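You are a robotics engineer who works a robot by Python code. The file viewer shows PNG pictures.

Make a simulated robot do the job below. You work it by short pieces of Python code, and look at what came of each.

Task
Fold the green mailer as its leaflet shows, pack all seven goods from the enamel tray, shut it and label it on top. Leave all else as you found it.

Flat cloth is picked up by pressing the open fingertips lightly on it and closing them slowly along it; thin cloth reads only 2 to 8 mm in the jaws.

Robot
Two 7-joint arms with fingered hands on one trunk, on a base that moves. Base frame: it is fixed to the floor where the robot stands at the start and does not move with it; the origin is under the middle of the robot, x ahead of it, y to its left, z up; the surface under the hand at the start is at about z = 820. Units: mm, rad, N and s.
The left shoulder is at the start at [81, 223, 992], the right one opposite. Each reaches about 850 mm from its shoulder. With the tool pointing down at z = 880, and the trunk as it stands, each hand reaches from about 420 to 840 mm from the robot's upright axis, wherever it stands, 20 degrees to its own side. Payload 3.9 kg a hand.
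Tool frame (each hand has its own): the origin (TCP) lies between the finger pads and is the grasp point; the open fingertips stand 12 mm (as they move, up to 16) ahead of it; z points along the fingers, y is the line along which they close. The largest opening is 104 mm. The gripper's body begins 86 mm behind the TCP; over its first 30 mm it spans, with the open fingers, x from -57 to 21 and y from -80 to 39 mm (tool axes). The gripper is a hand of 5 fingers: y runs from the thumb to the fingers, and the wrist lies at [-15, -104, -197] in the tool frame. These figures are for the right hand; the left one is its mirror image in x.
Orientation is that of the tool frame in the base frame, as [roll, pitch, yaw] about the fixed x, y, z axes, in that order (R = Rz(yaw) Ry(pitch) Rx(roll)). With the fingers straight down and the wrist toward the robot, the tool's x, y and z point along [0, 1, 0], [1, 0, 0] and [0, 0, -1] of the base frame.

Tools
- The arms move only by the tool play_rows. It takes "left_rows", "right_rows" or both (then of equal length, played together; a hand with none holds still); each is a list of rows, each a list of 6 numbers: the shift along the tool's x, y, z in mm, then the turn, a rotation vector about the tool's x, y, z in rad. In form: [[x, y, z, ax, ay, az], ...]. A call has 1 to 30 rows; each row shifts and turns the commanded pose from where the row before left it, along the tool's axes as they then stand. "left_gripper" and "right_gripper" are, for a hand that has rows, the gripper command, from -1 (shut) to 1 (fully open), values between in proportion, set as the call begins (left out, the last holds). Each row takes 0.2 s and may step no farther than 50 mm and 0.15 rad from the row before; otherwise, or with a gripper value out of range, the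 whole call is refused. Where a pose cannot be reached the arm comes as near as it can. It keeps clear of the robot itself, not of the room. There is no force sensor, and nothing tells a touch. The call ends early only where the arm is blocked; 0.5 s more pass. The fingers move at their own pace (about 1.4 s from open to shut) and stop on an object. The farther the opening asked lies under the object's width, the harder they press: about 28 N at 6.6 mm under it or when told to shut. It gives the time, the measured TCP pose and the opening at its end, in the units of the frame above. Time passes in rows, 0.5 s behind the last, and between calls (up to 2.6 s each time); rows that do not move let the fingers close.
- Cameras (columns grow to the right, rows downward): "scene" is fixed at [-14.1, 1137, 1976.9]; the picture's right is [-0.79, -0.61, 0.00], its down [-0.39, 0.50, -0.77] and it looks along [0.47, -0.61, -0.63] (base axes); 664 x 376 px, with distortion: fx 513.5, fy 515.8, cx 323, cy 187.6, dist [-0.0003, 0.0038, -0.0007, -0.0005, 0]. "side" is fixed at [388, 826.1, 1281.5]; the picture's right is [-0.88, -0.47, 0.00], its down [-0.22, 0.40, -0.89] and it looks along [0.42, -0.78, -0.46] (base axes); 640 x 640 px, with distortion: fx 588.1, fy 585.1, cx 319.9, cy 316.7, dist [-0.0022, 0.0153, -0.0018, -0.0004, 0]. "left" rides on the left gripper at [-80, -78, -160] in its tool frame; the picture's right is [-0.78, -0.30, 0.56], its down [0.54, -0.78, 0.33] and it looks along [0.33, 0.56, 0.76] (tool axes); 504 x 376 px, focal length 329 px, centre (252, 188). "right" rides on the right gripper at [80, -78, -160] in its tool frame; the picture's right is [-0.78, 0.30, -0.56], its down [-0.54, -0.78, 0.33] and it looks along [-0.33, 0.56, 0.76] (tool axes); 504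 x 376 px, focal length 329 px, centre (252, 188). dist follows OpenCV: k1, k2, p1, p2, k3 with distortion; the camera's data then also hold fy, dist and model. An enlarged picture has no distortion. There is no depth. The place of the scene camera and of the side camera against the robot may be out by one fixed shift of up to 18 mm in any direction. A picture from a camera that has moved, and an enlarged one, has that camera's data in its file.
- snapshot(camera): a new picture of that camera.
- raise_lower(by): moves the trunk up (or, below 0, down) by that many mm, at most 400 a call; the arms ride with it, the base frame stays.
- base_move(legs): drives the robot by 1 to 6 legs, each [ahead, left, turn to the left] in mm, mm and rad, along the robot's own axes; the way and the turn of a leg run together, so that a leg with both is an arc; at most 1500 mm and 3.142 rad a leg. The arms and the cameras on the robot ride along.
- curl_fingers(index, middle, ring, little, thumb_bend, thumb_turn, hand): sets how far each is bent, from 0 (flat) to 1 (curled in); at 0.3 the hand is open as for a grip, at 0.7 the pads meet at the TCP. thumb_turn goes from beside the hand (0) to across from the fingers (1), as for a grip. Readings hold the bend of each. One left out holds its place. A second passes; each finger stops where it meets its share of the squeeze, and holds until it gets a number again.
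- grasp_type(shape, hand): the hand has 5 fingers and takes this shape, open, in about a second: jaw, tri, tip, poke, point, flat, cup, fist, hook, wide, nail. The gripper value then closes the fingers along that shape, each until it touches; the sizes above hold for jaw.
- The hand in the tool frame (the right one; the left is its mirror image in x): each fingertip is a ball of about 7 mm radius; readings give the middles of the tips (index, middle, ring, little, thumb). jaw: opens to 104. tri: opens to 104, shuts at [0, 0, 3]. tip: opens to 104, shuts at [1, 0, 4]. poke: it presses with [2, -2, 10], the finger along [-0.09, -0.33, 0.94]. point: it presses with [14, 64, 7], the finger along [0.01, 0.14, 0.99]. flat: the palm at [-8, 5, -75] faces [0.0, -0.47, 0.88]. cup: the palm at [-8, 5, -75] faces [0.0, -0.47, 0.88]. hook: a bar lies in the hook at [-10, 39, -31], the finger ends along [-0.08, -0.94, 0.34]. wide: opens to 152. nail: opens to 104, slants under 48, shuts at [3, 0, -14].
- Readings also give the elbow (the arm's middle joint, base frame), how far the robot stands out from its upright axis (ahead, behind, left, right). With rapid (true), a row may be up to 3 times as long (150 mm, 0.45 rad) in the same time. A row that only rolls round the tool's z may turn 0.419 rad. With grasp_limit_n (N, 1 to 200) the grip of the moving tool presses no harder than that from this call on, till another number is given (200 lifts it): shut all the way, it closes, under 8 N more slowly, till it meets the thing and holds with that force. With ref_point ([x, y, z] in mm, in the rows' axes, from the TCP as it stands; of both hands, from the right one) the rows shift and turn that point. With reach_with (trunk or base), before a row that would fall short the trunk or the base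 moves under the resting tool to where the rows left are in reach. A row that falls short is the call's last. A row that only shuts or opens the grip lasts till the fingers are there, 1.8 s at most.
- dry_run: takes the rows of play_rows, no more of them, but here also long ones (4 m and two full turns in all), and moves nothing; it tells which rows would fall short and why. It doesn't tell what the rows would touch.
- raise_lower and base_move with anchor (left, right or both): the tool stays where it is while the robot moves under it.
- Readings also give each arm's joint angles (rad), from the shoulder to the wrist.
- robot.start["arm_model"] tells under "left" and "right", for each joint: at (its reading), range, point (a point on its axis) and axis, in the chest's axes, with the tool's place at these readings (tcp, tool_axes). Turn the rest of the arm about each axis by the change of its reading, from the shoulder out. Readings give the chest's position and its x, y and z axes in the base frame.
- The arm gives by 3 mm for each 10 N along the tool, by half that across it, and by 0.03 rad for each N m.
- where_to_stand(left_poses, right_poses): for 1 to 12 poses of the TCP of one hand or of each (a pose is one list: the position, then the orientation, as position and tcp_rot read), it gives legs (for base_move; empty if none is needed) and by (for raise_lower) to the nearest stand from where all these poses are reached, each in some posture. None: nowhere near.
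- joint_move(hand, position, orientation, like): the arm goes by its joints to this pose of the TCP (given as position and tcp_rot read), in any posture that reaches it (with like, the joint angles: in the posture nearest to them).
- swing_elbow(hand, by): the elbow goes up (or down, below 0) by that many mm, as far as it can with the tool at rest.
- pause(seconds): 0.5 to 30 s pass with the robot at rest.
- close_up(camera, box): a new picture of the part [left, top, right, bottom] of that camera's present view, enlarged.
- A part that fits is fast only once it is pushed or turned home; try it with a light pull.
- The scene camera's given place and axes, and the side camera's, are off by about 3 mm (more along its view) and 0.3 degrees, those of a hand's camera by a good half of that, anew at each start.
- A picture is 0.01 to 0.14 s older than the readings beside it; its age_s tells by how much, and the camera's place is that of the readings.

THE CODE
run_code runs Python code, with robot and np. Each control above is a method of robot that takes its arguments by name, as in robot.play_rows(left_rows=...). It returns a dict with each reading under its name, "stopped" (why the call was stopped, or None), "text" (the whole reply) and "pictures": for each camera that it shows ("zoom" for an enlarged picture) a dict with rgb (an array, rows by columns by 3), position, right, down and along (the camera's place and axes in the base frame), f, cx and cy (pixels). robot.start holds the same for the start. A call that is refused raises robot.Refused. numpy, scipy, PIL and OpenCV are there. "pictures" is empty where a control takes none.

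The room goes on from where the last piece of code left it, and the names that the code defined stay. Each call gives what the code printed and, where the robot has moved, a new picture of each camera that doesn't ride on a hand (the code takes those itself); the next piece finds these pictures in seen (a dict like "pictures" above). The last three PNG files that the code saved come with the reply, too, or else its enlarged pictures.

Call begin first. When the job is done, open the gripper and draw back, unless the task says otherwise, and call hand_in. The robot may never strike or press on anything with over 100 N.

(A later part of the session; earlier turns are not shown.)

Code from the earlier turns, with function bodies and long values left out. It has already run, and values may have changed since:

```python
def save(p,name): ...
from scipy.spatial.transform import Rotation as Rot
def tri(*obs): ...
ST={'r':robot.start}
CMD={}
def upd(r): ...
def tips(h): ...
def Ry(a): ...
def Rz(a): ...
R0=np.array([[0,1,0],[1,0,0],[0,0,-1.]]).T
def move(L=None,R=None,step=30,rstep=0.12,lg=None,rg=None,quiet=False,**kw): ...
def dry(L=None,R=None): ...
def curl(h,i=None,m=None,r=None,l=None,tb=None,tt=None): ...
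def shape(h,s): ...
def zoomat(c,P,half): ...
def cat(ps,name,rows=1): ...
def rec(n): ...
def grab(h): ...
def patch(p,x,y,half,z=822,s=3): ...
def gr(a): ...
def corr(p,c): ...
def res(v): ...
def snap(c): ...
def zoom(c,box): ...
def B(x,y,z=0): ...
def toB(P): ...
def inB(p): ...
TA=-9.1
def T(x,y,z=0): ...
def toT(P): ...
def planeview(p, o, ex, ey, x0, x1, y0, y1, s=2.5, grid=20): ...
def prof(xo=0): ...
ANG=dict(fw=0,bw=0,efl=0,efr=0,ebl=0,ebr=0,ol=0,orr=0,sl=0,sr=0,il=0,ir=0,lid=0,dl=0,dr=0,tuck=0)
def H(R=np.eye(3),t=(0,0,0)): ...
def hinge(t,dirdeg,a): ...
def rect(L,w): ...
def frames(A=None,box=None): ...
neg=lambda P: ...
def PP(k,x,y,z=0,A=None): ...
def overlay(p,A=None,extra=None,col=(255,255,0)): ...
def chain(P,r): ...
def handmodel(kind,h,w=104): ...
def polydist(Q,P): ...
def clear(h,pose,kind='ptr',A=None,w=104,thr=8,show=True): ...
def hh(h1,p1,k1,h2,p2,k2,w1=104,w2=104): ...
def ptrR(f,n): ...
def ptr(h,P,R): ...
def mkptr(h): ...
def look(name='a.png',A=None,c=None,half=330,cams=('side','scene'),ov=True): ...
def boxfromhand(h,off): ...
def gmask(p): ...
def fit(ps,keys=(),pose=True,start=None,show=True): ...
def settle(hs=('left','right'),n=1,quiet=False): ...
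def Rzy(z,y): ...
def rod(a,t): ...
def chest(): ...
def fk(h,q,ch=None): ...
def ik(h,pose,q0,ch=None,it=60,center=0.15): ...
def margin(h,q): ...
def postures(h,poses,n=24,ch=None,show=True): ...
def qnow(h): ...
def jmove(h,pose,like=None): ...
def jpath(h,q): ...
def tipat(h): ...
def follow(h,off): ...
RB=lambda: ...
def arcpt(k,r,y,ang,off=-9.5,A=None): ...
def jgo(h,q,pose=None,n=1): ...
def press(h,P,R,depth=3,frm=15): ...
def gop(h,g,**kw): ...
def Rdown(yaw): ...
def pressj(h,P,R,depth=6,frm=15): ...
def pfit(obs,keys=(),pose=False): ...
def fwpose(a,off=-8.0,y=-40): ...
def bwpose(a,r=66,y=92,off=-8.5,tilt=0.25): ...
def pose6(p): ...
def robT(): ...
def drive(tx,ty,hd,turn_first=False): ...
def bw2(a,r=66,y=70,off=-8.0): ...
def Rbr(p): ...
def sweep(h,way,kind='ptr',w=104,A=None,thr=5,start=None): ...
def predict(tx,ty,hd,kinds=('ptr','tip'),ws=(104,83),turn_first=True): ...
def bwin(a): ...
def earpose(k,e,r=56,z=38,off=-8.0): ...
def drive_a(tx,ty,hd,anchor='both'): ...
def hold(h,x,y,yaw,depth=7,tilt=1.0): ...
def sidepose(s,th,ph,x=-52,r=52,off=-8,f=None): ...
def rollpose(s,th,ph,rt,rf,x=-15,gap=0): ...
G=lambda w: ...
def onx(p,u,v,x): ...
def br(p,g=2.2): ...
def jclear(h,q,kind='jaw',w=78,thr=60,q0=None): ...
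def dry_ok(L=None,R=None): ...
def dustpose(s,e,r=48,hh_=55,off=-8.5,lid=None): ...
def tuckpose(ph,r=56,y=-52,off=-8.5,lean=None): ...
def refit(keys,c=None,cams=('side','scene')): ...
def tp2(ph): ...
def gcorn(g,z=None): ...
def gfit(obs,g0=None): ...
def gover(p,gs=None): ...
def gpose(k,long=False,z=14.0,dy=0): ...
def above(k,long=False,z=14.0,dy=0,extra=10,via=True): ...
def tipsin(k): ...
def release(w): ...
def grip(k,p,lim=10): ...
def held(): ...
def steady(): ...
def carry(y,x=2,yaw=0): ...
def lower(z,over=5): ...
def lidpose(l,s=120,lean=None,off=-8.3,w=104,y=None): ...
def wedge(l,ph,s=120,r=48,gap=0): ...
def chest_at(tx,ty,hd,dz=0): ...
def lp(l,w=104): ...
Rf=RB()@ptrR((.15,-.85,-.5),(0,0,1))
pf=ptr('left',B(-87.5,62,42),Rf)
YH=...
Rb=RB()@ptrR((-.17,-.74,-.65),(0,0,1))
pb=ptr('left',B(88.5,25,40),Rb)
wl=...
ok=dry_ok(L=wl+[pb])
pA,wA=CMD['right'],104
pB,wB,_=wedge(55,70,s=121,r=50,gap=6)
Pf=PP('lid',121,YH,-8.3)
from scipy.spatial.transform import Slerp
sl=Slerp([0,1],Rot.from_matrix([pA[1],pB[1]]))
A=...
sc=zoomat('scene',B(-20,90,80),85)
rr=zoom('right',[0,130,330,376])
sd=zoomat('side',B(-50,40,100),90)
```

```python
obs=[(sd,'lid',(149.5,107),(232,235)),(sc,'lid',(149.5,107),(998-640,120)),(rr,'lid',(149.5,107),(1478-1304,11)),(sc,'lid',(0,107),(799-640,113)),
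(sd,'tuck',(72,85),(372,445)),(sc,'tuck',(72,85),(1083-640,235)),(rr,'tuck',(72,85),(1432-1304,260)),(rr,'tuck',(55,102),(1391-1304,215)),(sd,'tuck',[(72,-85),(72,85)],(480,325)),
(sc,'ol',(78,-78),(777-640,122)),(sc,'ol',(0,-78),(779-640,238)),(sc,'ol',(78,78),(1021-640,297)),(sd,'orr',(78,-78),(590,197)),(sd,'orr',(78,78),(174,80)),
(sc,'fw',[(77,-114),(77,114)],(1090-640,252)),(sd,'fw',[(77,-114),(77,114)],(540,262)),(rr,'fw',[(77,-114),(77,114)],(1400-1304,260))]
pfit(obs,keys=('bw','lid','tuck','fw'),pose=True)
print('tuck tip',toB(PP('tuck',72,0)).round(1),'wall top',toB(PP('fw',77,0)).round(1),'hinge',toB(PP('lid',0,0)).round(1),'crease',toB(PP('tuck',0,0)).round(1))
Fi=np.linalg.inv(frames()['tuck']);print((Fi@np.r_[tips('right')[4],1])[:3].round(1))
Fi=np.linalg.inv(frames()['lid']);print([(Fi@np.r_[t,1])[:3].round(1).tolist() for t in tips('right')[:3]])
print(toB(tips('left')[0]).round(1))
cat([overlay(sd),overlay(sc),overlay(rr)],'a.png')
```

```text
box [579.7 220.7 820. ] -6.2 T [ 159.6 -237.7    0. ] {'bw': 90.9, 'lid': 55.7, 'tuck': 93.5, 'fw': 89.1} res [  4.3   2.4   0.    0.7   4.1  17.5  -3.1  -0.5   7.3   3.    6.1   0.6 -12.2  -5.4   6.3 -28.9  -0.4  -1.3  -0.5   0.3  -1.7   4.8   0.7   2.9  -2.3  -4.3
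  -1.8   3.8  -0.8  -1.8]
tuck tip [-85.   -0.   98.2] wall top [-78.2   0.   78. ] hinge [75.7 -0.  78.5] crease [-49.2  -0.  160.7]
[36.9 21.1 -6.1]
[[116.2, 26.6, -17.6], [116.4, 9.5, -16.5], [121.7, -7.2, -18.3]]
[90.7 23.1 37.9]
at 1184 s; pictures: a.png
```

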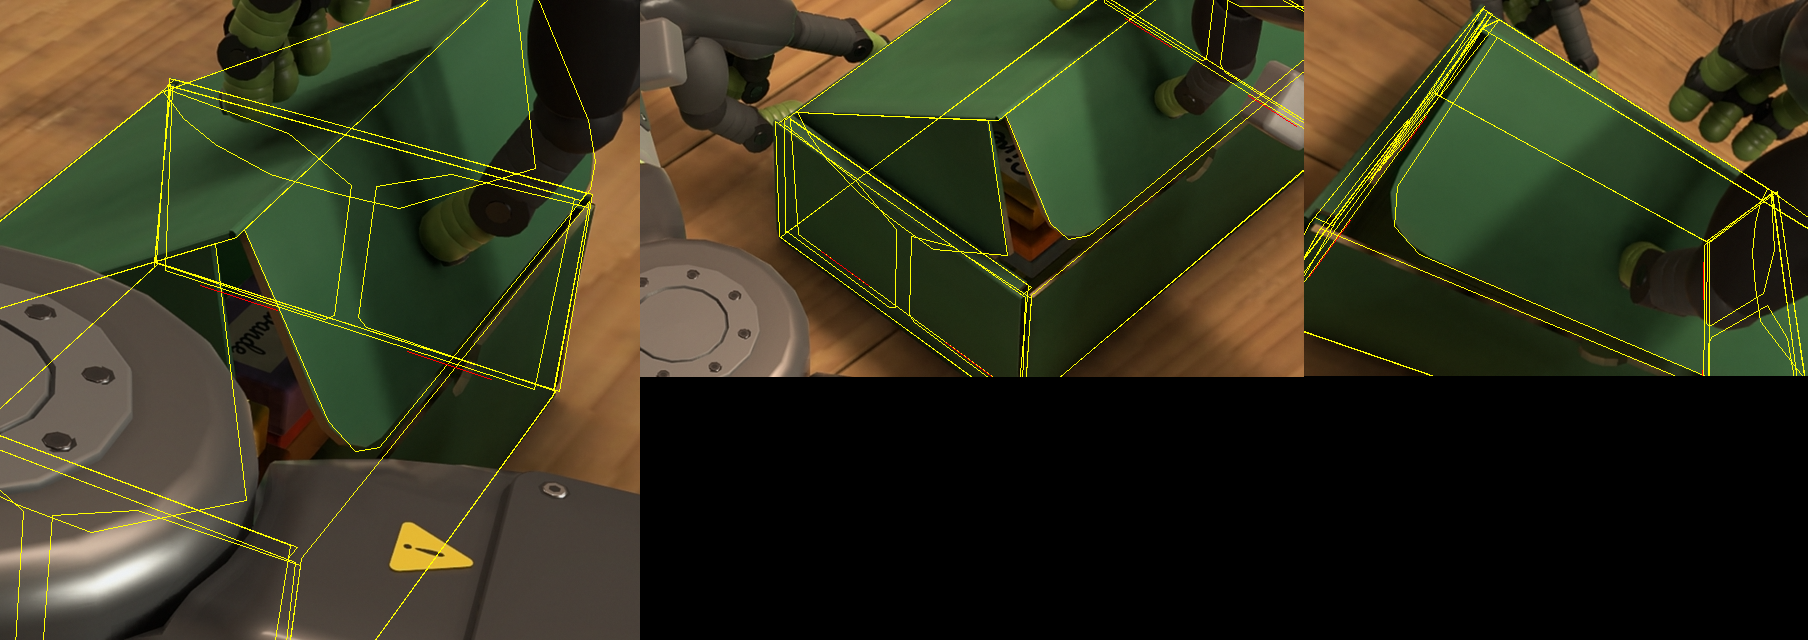

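```python
p,Rl=CMD['left'];move(L=[(p+RB()@[-4,0,0],Rl)],step=2)
def thumbto(x,z,dlean=0,step=2.5):
    p,Rr=CMD['right'];t=tips('right')[4];b=toB(t);d=RB()@[x-b[0],0,z-b[2]]
    Q=RB()@Ry(-dlean)@RB().T
    move(R=[(t+Q@(p-t)+d,Q@Rr)],step=step,rstep=.03,quiet=True);print('thumb',toB(tips('right')[4]).round(1),'index',toB(tips('right')[0]).round(1),ST['r']['right_gripper_width'])
thumbto(-63.5,126.5,4)
A=dict(bw=89.3,lid=57.7,tuck=107)
sc=zoomat('scene',B(-20,90,80),85);rr=zoom('right',[0,130,330,376]);sd=zoomat('side',B(-50,40,100),90)
cat([br(sd),br(sc),br(rr)],'a.png');cat([overlay(sd,A),overlay(sc,A),overlay(rr,A)],'b.png')
```

```text
left p [714.5 322.7 838.3] err [ 1.3  2.8 -2.4] rerr [-0.001  0.001 -0.   ] w 50.6
thumb [-63.7  21.1 126.1] index [ -4.2  25.3 155.8] 51.2
at 1186 s; pictures: scene, side, a.png, b.png
```

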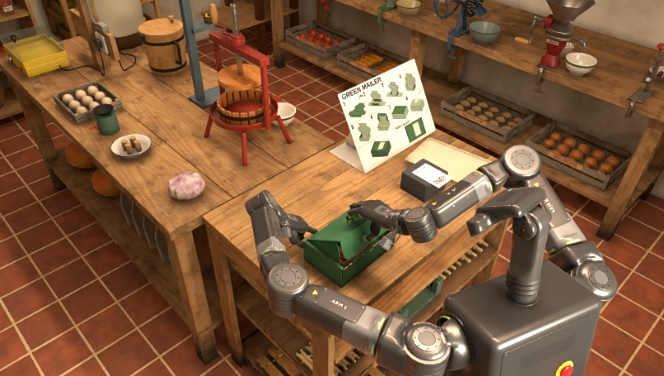

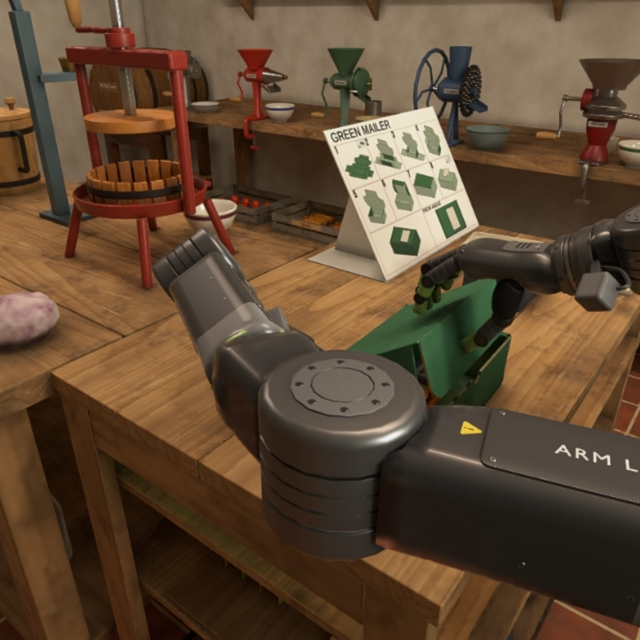

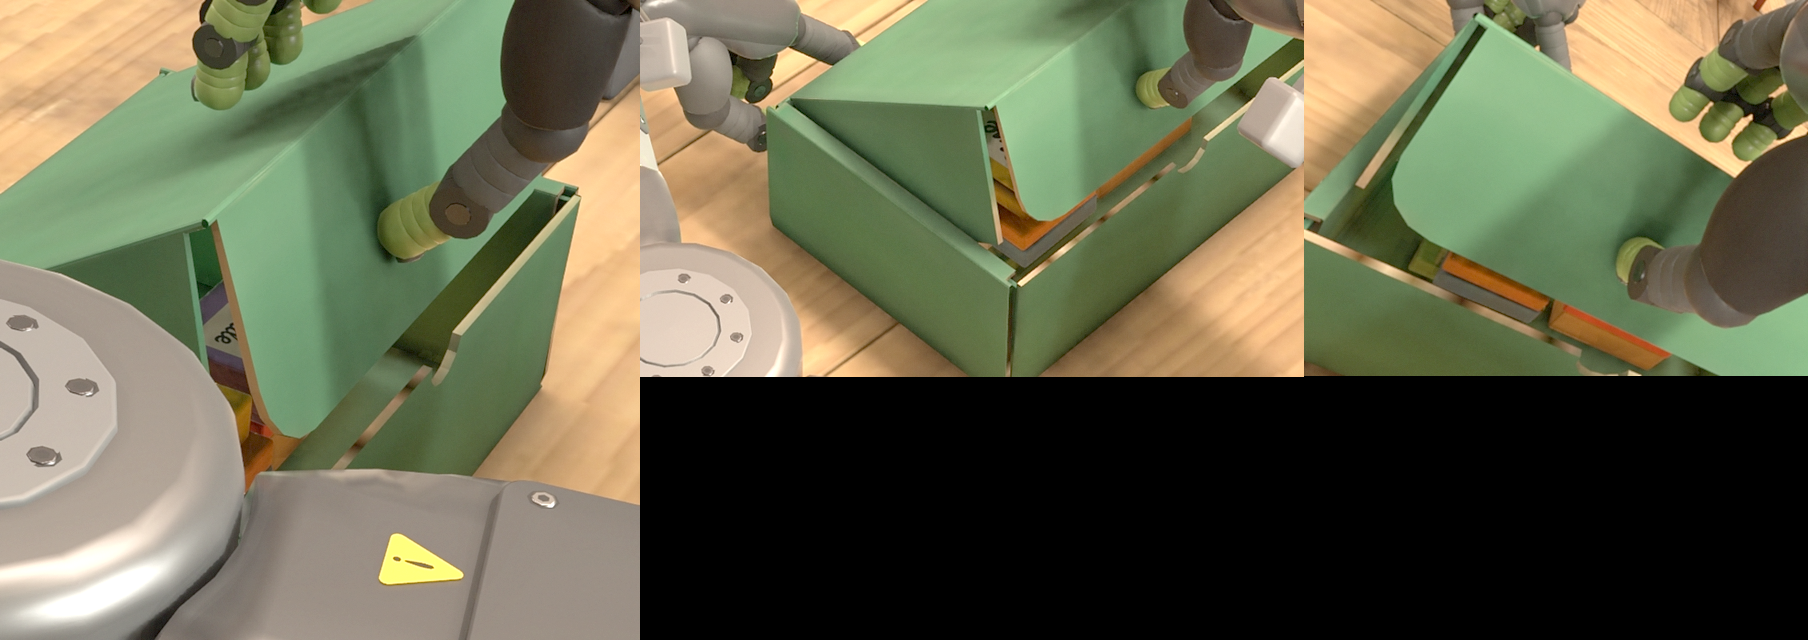

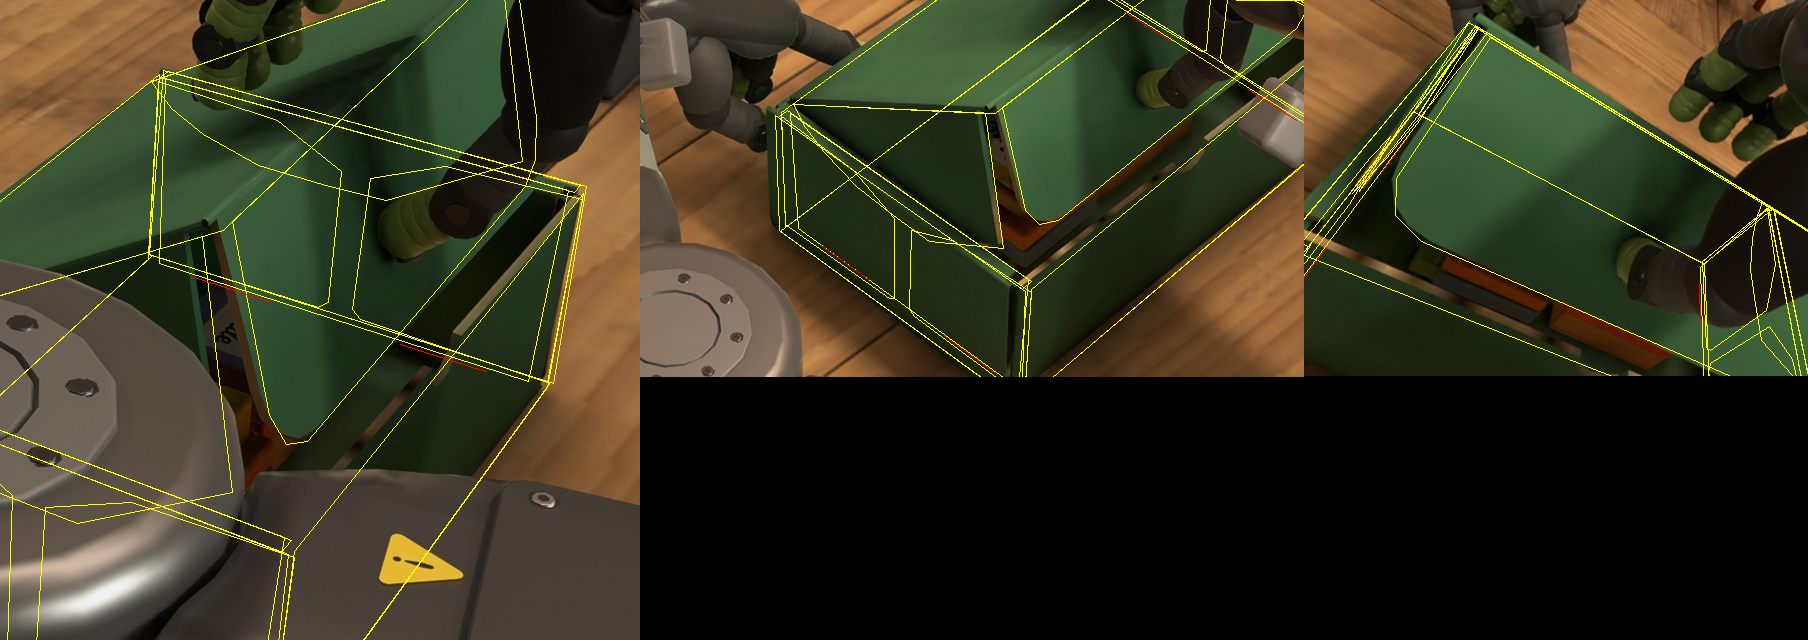

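```python
thumbto(-65.5,113,-2,step=3)
sd0=zoomat('side',B(-50,40,100),90)
thumbto(-69,99,-2,step=3)
sc=zoomat('scene',B(-20,60,80),110);rr=zoom('right',[0,130,330,376]);sd=zoomat('side',B(-50,40,100),90)
cat([br(sd0),br(sd)],'a.png');cat([br(sc),br(rr)],'b.png')
```

```text
thumb [-67.8  19.9 112.1] index [ -6.5  25.2 140.2] 51.1
thumb [-67.3  19.6 100.3] index [ -6.9  24.5 125.9] 51.8
at 1189 s; pictures: scene, side, a.png, b.png
```

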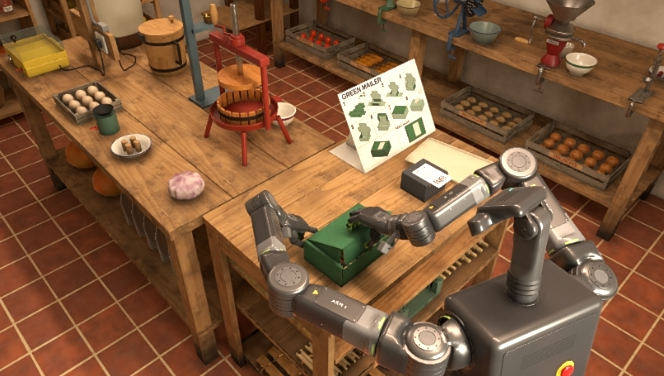

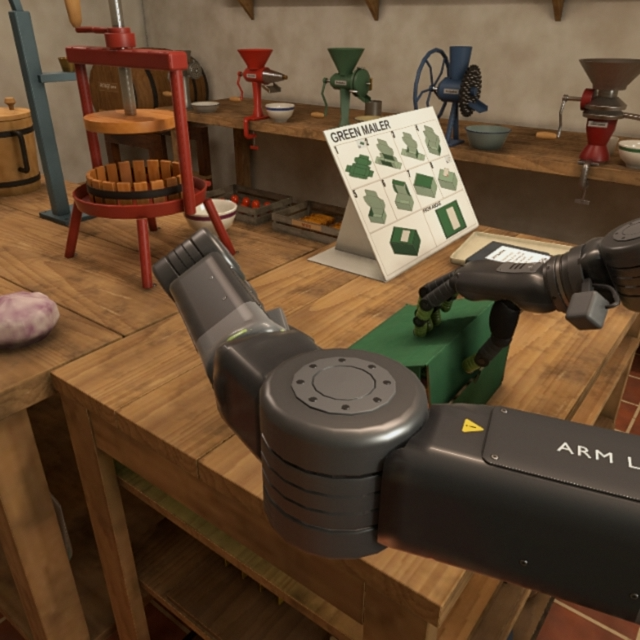

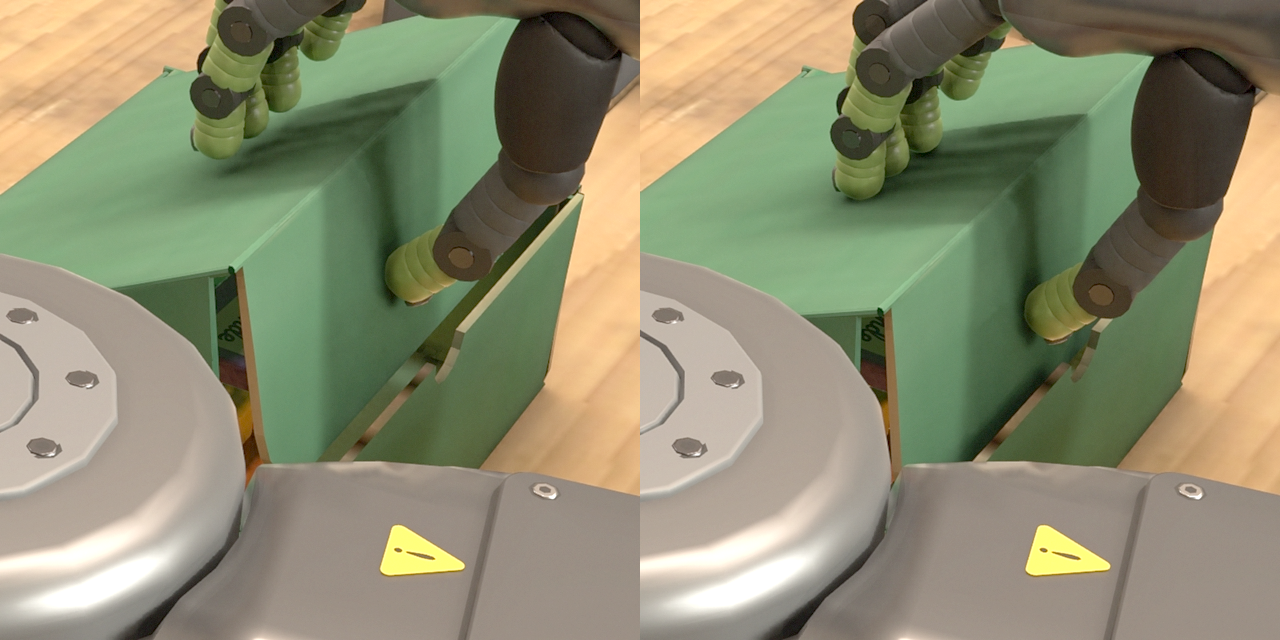

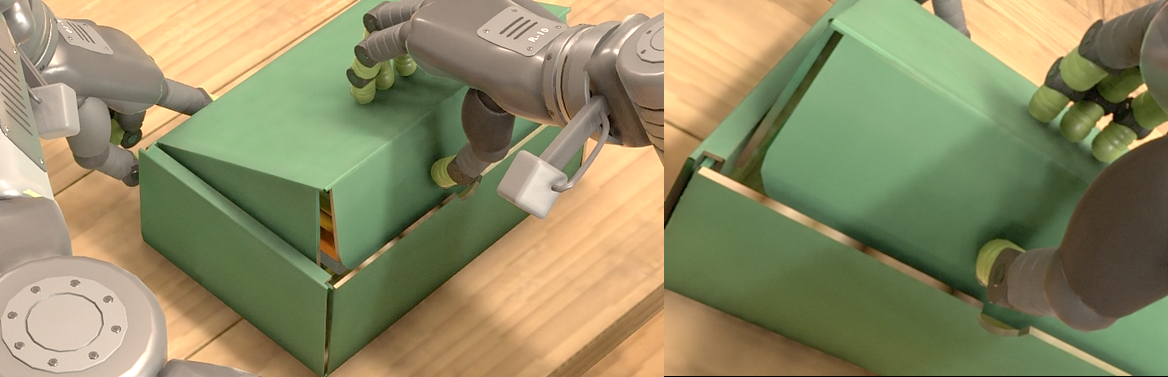

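```python
b=toB(tips('right')[4]);thumbto(b[0],b[2]-1,-5)
p,Rr=CMD['right'];w0=53
Pf=p+Rr@[0,w0/2+7,3.3];print(toB(Pf).round(1))
for w,dl in ((62,-2),(74,-2),(88,0),(100,0)):
    Rr=RB()@Ry(-dl)@RB().T@Rr;Pf=Pf+RB()@[-1.5,0,-1.5]
    move(R=[(Pf-Rr@[0,w/2+7,3.3],Rr)],rg=G(w),step=3,quiet=True);print(w,ST['r']['right_gripper_width'],toB(tips('right')).round(1)[[0,1,4]].tolist())
sc0=zoomat('scene',B(-20,60,80),110)
b=toB(Pf);print(b)
for z,x in ((108,b[0]-3),(100,b[0]-5)):
    Pf=B(x,b[1],z);move(R=[(Pf-Rr@[0,57,3.3],Rr)],step=3);print(toB(tips('right')).round(1)[[0,1,4]].tolist())
sc=zoomat('scene',B(-20,60,80),110);rr=zoom('right',[0,130,330,376]);sd=zoomat('side',B(-50,40,100),90)
cat([br(sc0),br(sc)],'a.png');cat([br(sd),br(rr)],'b.png')
```

```text
thumb [-68.7  19.7  98.8] index [ -5.7  25.  120. ] 51.6
[ -3.9  17.2 118.2]
62 62.7 [[-4.0, 24.5, 118.9], [-4.1, 8.1, 118.8], [-80.0, 19.8, 95.6]]
74 75.6 [[-3.9, 25.2, 116.2], [-5.7, 8.3, 115.9], [-93.9, 21.4, 93.4]]
88 89.2 [[-4.7, 24.8, 116.3], [-4.2, 7.7, 115.3], [-106.8, 20.6, 88.1]]
100 99.2 [[-10.5, 24.4, 111.4], [-7.9, 6.0, 111.1], [-120.7, 20.3, 82.2]]
[ -9.94371346  17.20754493 112.24205053]
right p [512.8 247.6 918.1] err [-0.3  1.7  1.2] rerr [ 0.004 -0.009 -0.006] w 95.5
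[[-22.2, 24.6, 106.1], [-13.4, 7.1, 108.5], [-124.5, 21.0, 80.9]]
right p [510.8 248.8 909.6] err [-0.3  2.7  0.7] rerr [ 0.004 -0.009 -0.006] w 95.9
[[-23.5, 25.5, 98.2], [-15.6, 8.0, 100.0], [-126.7, 22.0, 72.4]]
at 1197 s; pictures: scene, side, a.png, b.png
```

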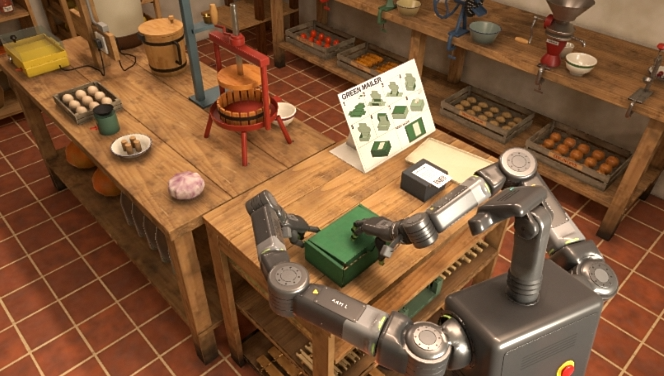

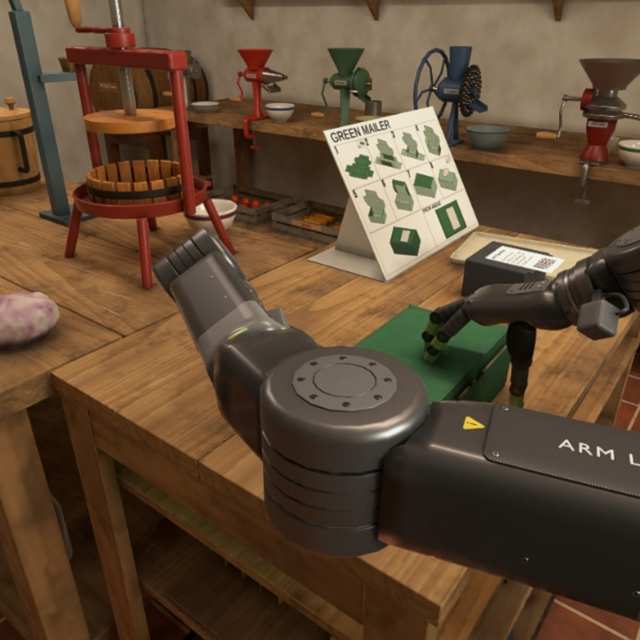

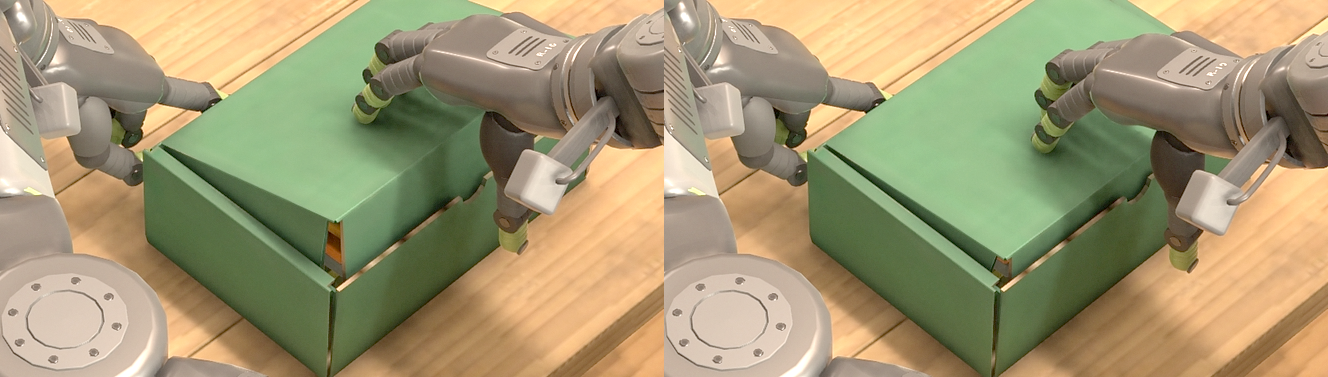

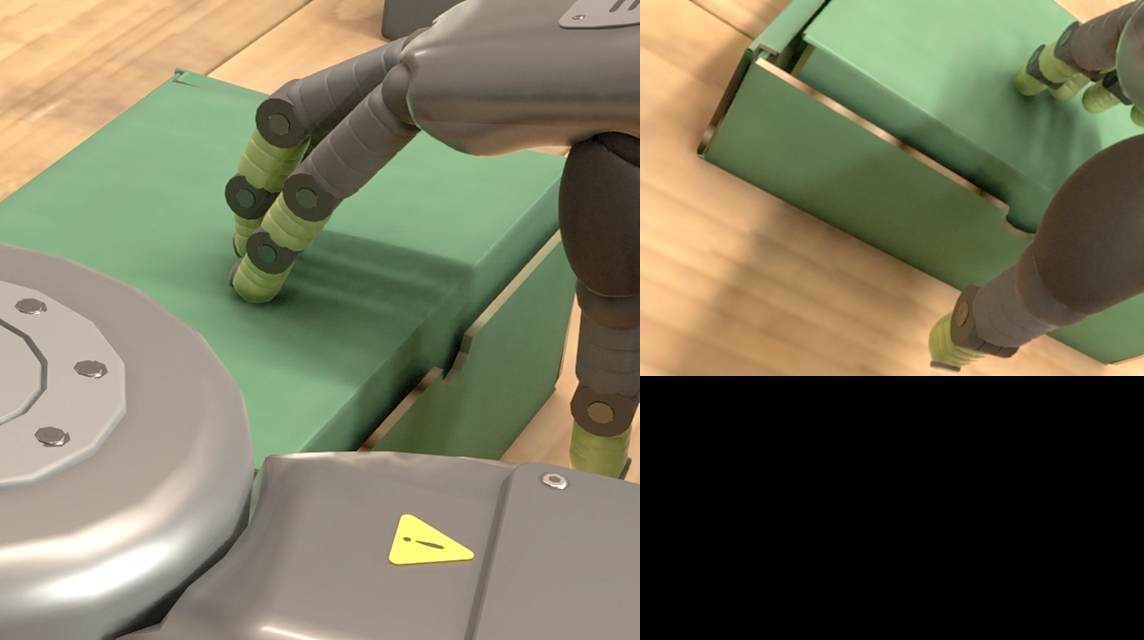

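```python
for z in (94,89,86):
    Pf=B(-16,17,z);move(R=[(Pf-Rr@[0,57,3.3],Rr)],step=2.5);print(toB(tips('right')).round(1)[[0,1,2,4]].tolist())
upd(robot.pause(seconds=3))
sc0=zoomat('scene',B(-20,60,80),110);sd0=zoomat('side',B(-50,40,80),90)
cat([br(sc0),br(sd0),br(zoom('right',[0,130,330,376]))],'a.png')
```

```text
right p [509.8 248.  904.2] err [-0.2  2.   1.3] rerr [ 0.004 -0.009 -0.006] w 95.9
[[-24.4, 23.1, 92.8], [-16.5, 7.1, 94.6], [-16.6, -8.0, 99.8], [-127.6, 21.1, 67.0]]
right p [510.9 248.1 899.6] err [0.9 2.1 1.7] rerr [ 0.004 -0.009 -0.006] w 95.6
[[-24.7, 24.9, 85.8], [-15.4, 7.4, 90.0], [-15.5, -7.8, 95.2], [-126.5, 21.3, 62.4]]
right p [511.2 246.6 896.1] err [1.2 0.6 1.2] rerr [ 0.004 -0.011 -0.006] w 96.0
[[-22.5, 23.9, 82.6], [-14.9, 5.9, 86.6], [-15.1, -9.2, 91.8], [-126.0, 19.8, 58.8]]
at 1202 s; pictures: scene, side, a.png
```

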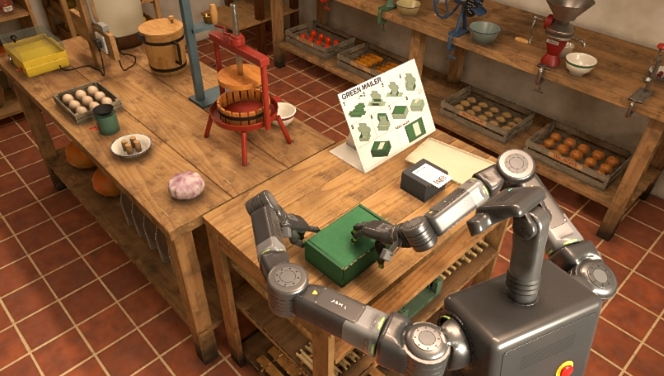

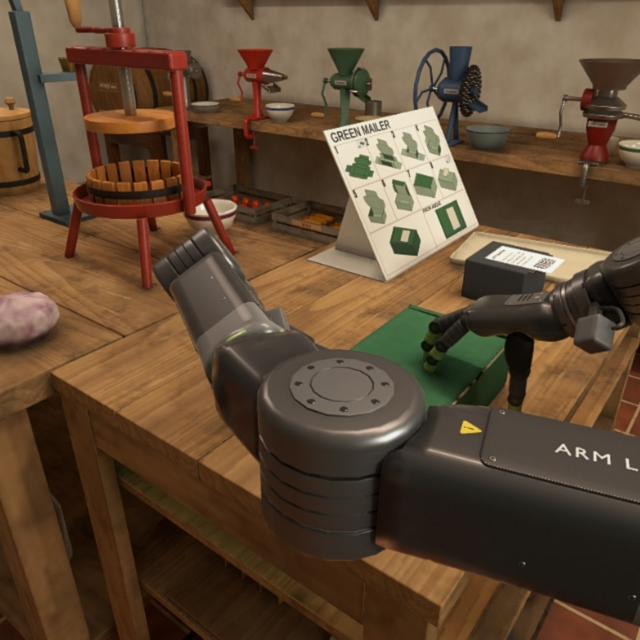

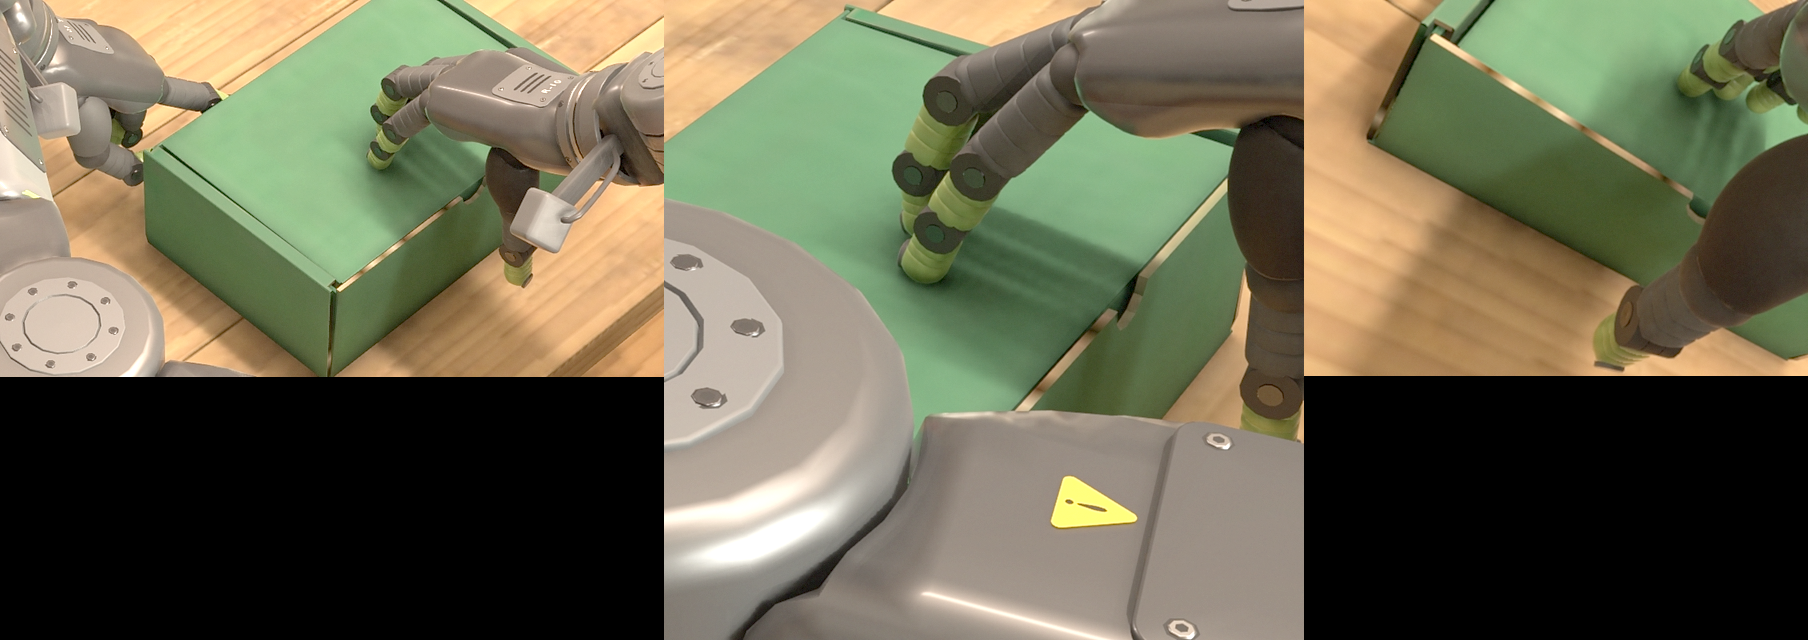

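```python
upd(robot.pause(seconds=12))
p,Rr=CMD['right'];move(R=[(p+[0,0,14],Rr)],step=2);move(R=[(p+[0,0,60],Rr)],step=12)
a0=zoomat('scene',B(-20,40,80),120)
move(R=[(B(-60,-230,190),Rdown(0))])
upd(robot.pause(seconds=5))
a1=zoomat('scene',B(-20,40,80),120)
cat([br(a0),br(a1)],'a.png')
```

```text
right p [509.8 247.7 908.5] err [-0.2  1.7 -0.4] rerr [ 0.004 -0.007 -0.006] w 97.3
right p [511.7 247.4 953.8] err [ 1.7  1.4 -1.1] rerr [ 0.004 -0.007 -0.006] w 97.3
right p [ 497.    -2.7 1009.4] err [ 1.8 -1.2 -0.6] rerr [ 0.003 -0.011 -0.007] w 97.3
at 1225 s; pictures: scene, side, a.png
```

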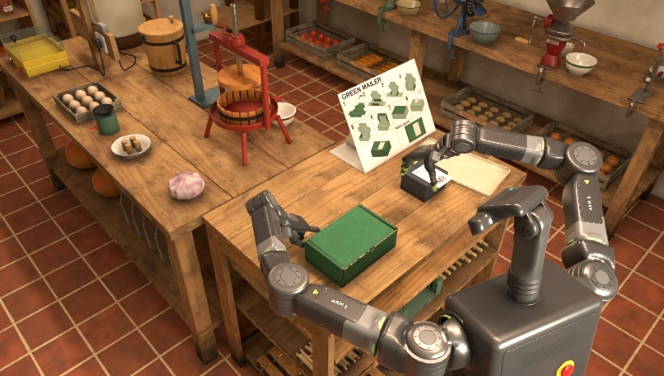

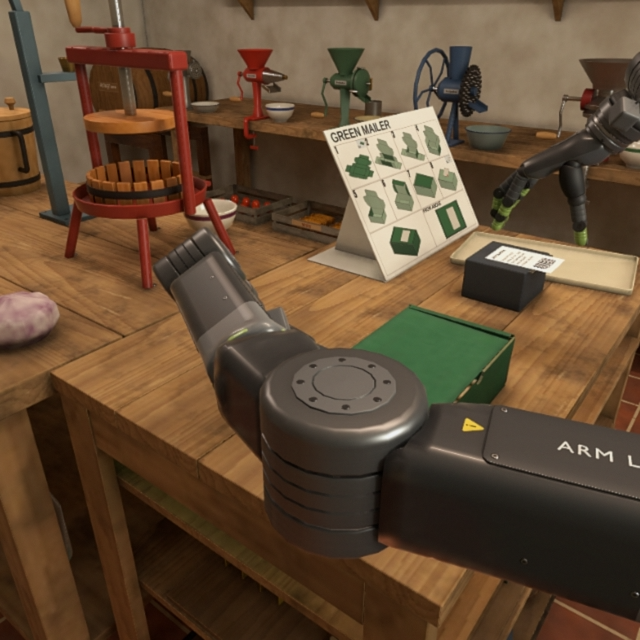

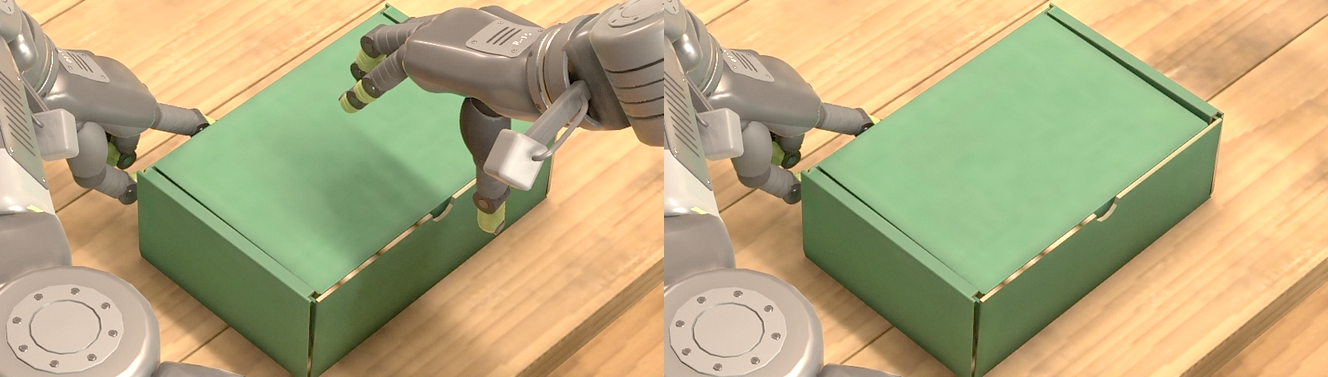

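```python
p,Rl=CMD['left']
wl=[(p+RB()@[12,0,0],Rl),(p+RB()@[20,130,50],Rl),(B(20,330,120),RB()@ptrR((.2,-.75,-.6),(0,0,1)))]
ANG.update(bw=89,lid=92,tuck=88,fw=89,dl=88,dr=88)
sweep('left',wl,'ptr',thr=8)
if dry_ok(L=wl): move(L=wl[:1],step=5,quiet=True);move(L=wl[1:])
wr=[(T(-20,-700,150),Rz(TA)@R0)]
if predict(-470,-440,0,('ptr','jaw'),(104,104),turn_first=False): print('path ok')
```

```text
sweep left {}
left p [635.7 548.3 939.9] err [ 0.4  1.7 -0.1] rerr [ 0.    -0.001  0.008] w 50.5
sweep left {}
left ends [-168.  257.  120.]
sweep right {}
right ends [ -56. -297.  190.]
path ok
at 1228 s; pictures: scene, side
```

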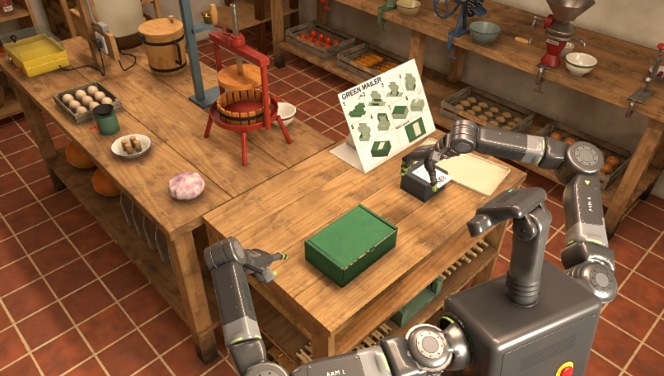

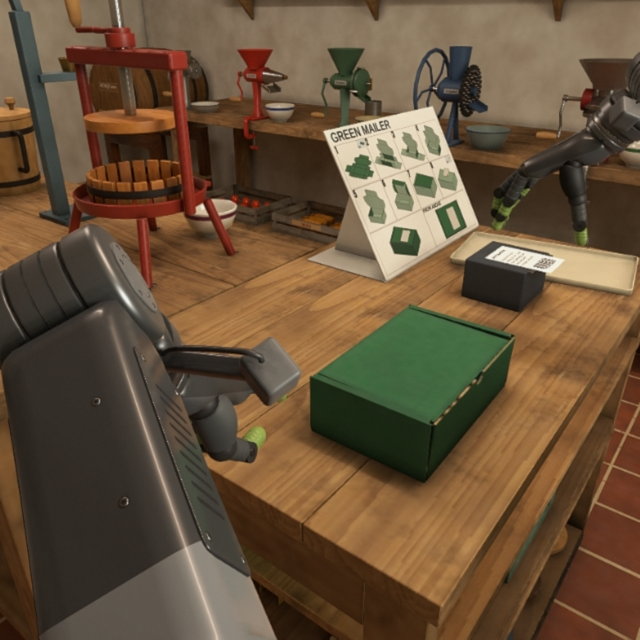

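```python
ps=[zoomat('side',B(0,0,50),140),zoomat('scene',B(0,0,50),120)];fit(ps)
REF=ps
cat([overlay(p) for p in ps],'a.png')
drive(-470,-440,0)
wr=[(T(20,-720,130),Rz(TA)@Ry(-30)@R0)]
sweep('right',wr,'jaw',104,thr=20)
if dry_ok(R=wr): move(R=wr)
L1=zoomat('scene',T(180,-650,60),75);L2=zoomat('side',T(180,-650,60),100);L3=snap('right')
cat([L1,L2],'b.png');save(L3,'c.png')
```

```text
box [580.8 219.3 820. ] -7.9 T [ 160.9 -238.9    0. ] {}
drive None (array([-475.67025661, -440.17116782]), np.float64(-0.010028942580090572))
sweep right {}
right p [ 364.9 -232.6  949.7] err [-0.7  0.9 -0.3] rerr [-0.001 -0.003 -0.004] w 97.3
at 1233 s; pictures: scene, side, a.png, b.png, c.png
```

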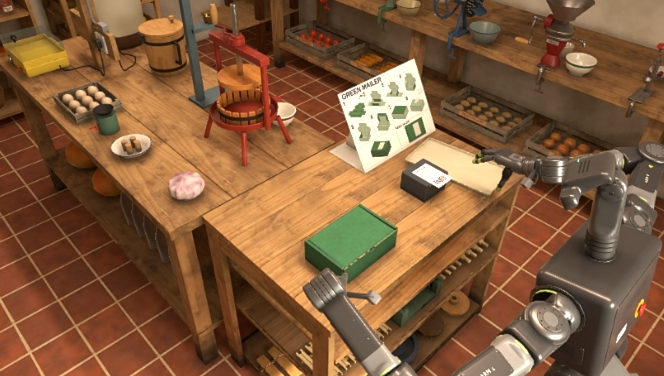

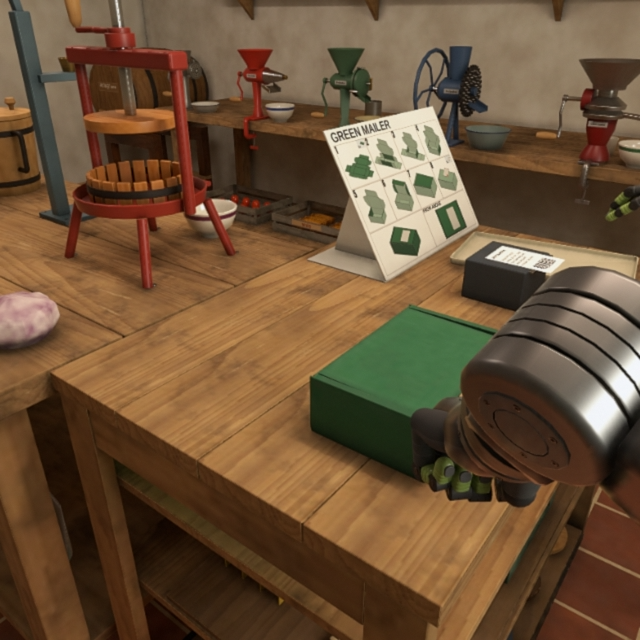

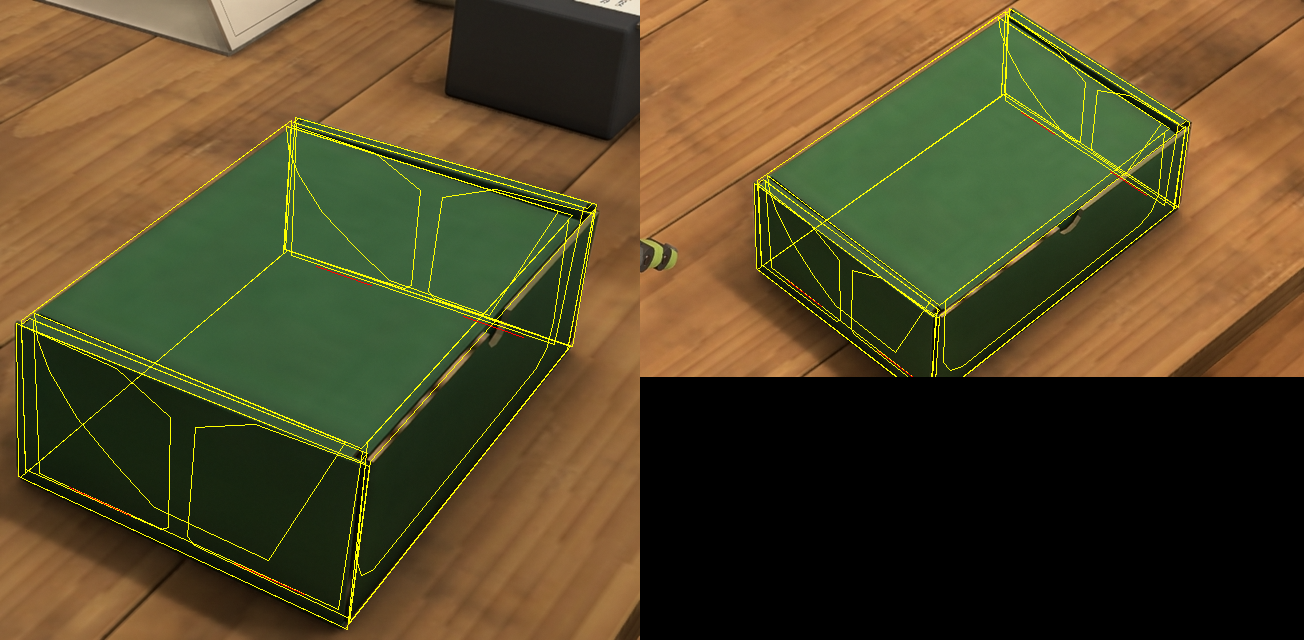

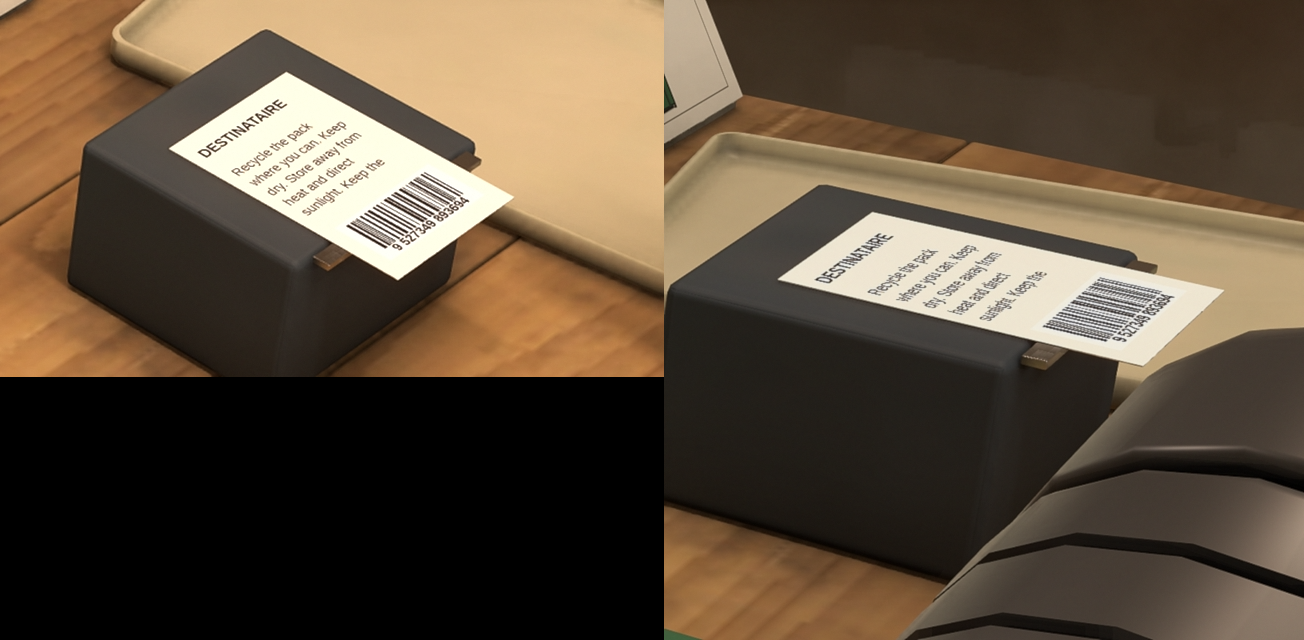

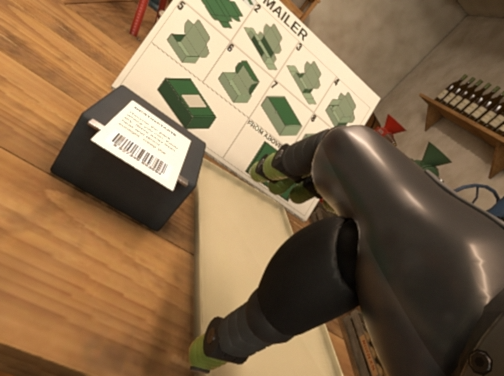

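```python
L3=zoom('right',[60,80,220,200]);save(L3,'a.png')
```

```text
at 1233 s; pictures: a.png
```

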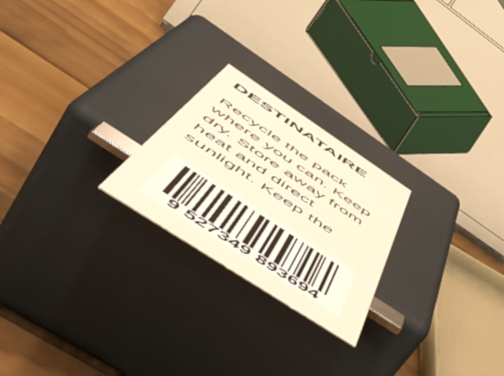

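```python
def tr(*o):
    r=tri(*o);return toT(r[0] if isinstance(r,tuple) else r)
cs=[tr((L1,169,148),(L2,778-664,279),(L3,230,64)),tr((L1,286,72),(L2,872-664,212),(L3,411,191)),tr((L1,514,197),(L2,1224-664,290),(L3,356,346)),tr((L1,396,280),(L2,1143-664,366),(L3,98,187))]
print(np.round(cs,1))
print('bar',tr((L1,329,268),(L2,1044-664,360),(L3,89,134)).round(1),tr((L1,481,160),(L2,1157-664,266),(L3,400,329)).round(1))
LG,e=gfit([(L1,[(169,148),(286,72),(514,197),(396,280)]),(L2,[(114,279),(208,212),(560,290),(479,366)]),(L3,[(230,64),(411,191),(356,346),(98,187)])],[177,-649,0,115,75,71]);print(LG.round(1),e)
def labpose(th,inset=14,back=0):
    x,y,a,L,W,h=LG;R=Rz(TA+a)@Ry(-(90-th))@R0
    P=T(*(np.array([x,y,h])+Rz(a)@[-L/2+inset,0,0]))
    return (P-(3+back)*R[:,2],R)
for th in (5,10,15,20):
    p=labpose(th);print(th,toT(p[0]).round(),end='');clear('right',p,'jaw',None,24,thr=25);clear('right',labpose(th,back=45),'jaw',None,24,thr=25)
oo=postures('right',[labpose(12,back=60),labpose(12)]);print(qnow('right').round(2))
```

```text
[[ 233.1 -609.5   73.5]
 [ 232.9 -685.2   73.3]
 [ 119.3 -684.8   73. ]
 [ 119.5 -608.4   73. ]]
bar [ 143.7 -597.    71.6] [ 143.3 -696.5   71.7]
[ 176.3 -647.    -0.3  113.7   76.    73.2] 1.3128051285272417
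5 [ 130. -647.   73.]    right [(-19, 'thumb', 'disp'), (-7, 'wrist', 'table'), (10, 'fist', 'disp'), (10, 'index', 'disp'), (17, 'cam', 'table'), (22, 'palm', 'table')]
    right []
10 [ 130. -647.   74.]    right [(-17, 'thumb', 'disp'), (6, 'wrist', 'table'), (10, 'fist', 'disp'), (10, 'index', 'disp')]
    right []
15 [ 131. -647.   74.]    right [(-15, 'thumb', 'disp'), (9, 'fist', 'disp'), (9, 'index', 'disp'), (20, 'wrist', 'table')]
    right []
20 [ 131. -647.   74.]    right [(-14, 'thumb', 'disp'), (9, 'fist', 'disp'), (9, 'index', 'disp')]
    right []
right   m 0.34 err 0 [ 0.28  0.65 -0.49  2.18  1.88  0.72 -1.52] -> [ 0.4   0.54 -0.47  1.96  1.82  0.61 -1.45] elbowT [-366. -852.  -47.]
right * m 0.34 err 0 [ 0.28  0.65 -0.49  2.18 -1.26 -0.72  1.62] -> [ 0.39  0.52 -0.45  1.96 -1.32 -0.59  1.68] elbowT [-366. -853.  -47.]
right   m 0.18 err 0 [ 0.12 -0.22  0.13  2.18 -2.04  0.24  1.91] -> [ 0.27 -0.14  0.1   1.96 -1.88  0.14  1.78] elbowT [-409. -594. -104.]
[ 2.2   1.42 -1.91  2.46  0.58 -1.09  1.33]
at 1233 s; pictures: none, as the robot has not moved
```

```python
pl=(CMD['left'][0]+Rz(TA)@[-30,150,-20],CMD['left'][1])
if dry_ok(L=[pl]): move(L=[pl])
shape('right','tri');gop('right',1);upd(robot.pause(seconds=.5));gop('right',G(26))
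pg=labpose(12,inset=10);pre=labpose(12,inset=10,back=45)
way=[(pre[0]+Rz(TA)@[-10,0,40],pre[1]),pre]
sweep('right',way,'jaw',26,thr=12)
ok=dry_ok(R=way+[pg]);print(ok)
if ok:
    move(R=way,step=20);settle('right',n=2)
    print(toT(tips('right')).round(1)[[0,1,4]].tolist(),qnow('right').round(2))
    cat([zoomat('scene',T(120,-650,70),75),zoomat('side',T(120,-650,70),100),snap('right')],'a.png')
```

```text
left p [430.2 651.4 920.5] err [-1.2  1.9  1.7] rerr [-0.005 -0.001 -0.001] w 50.5
sweep right {}
True
right p [ 440.9 -169.3  904.6] err [2.  1.5 1.4] rerr [-0.002 -0.001 -0.001] w 27.2
right p [ 440.1 -169.9  903.4] err [1.2 0.9 0.2] rerr [ 0.004 -0.003 -0.   ] w 27.2
[[91.9, -637.5, 102.3], [90.5, -654.6, 101.1], [82.7, -645.9, 62.3]] [ 1.56  0.94 -2.08  2.14 -0.98 -1.6   2.09]
at 1243 s; pictures: scene, side, a.png
```

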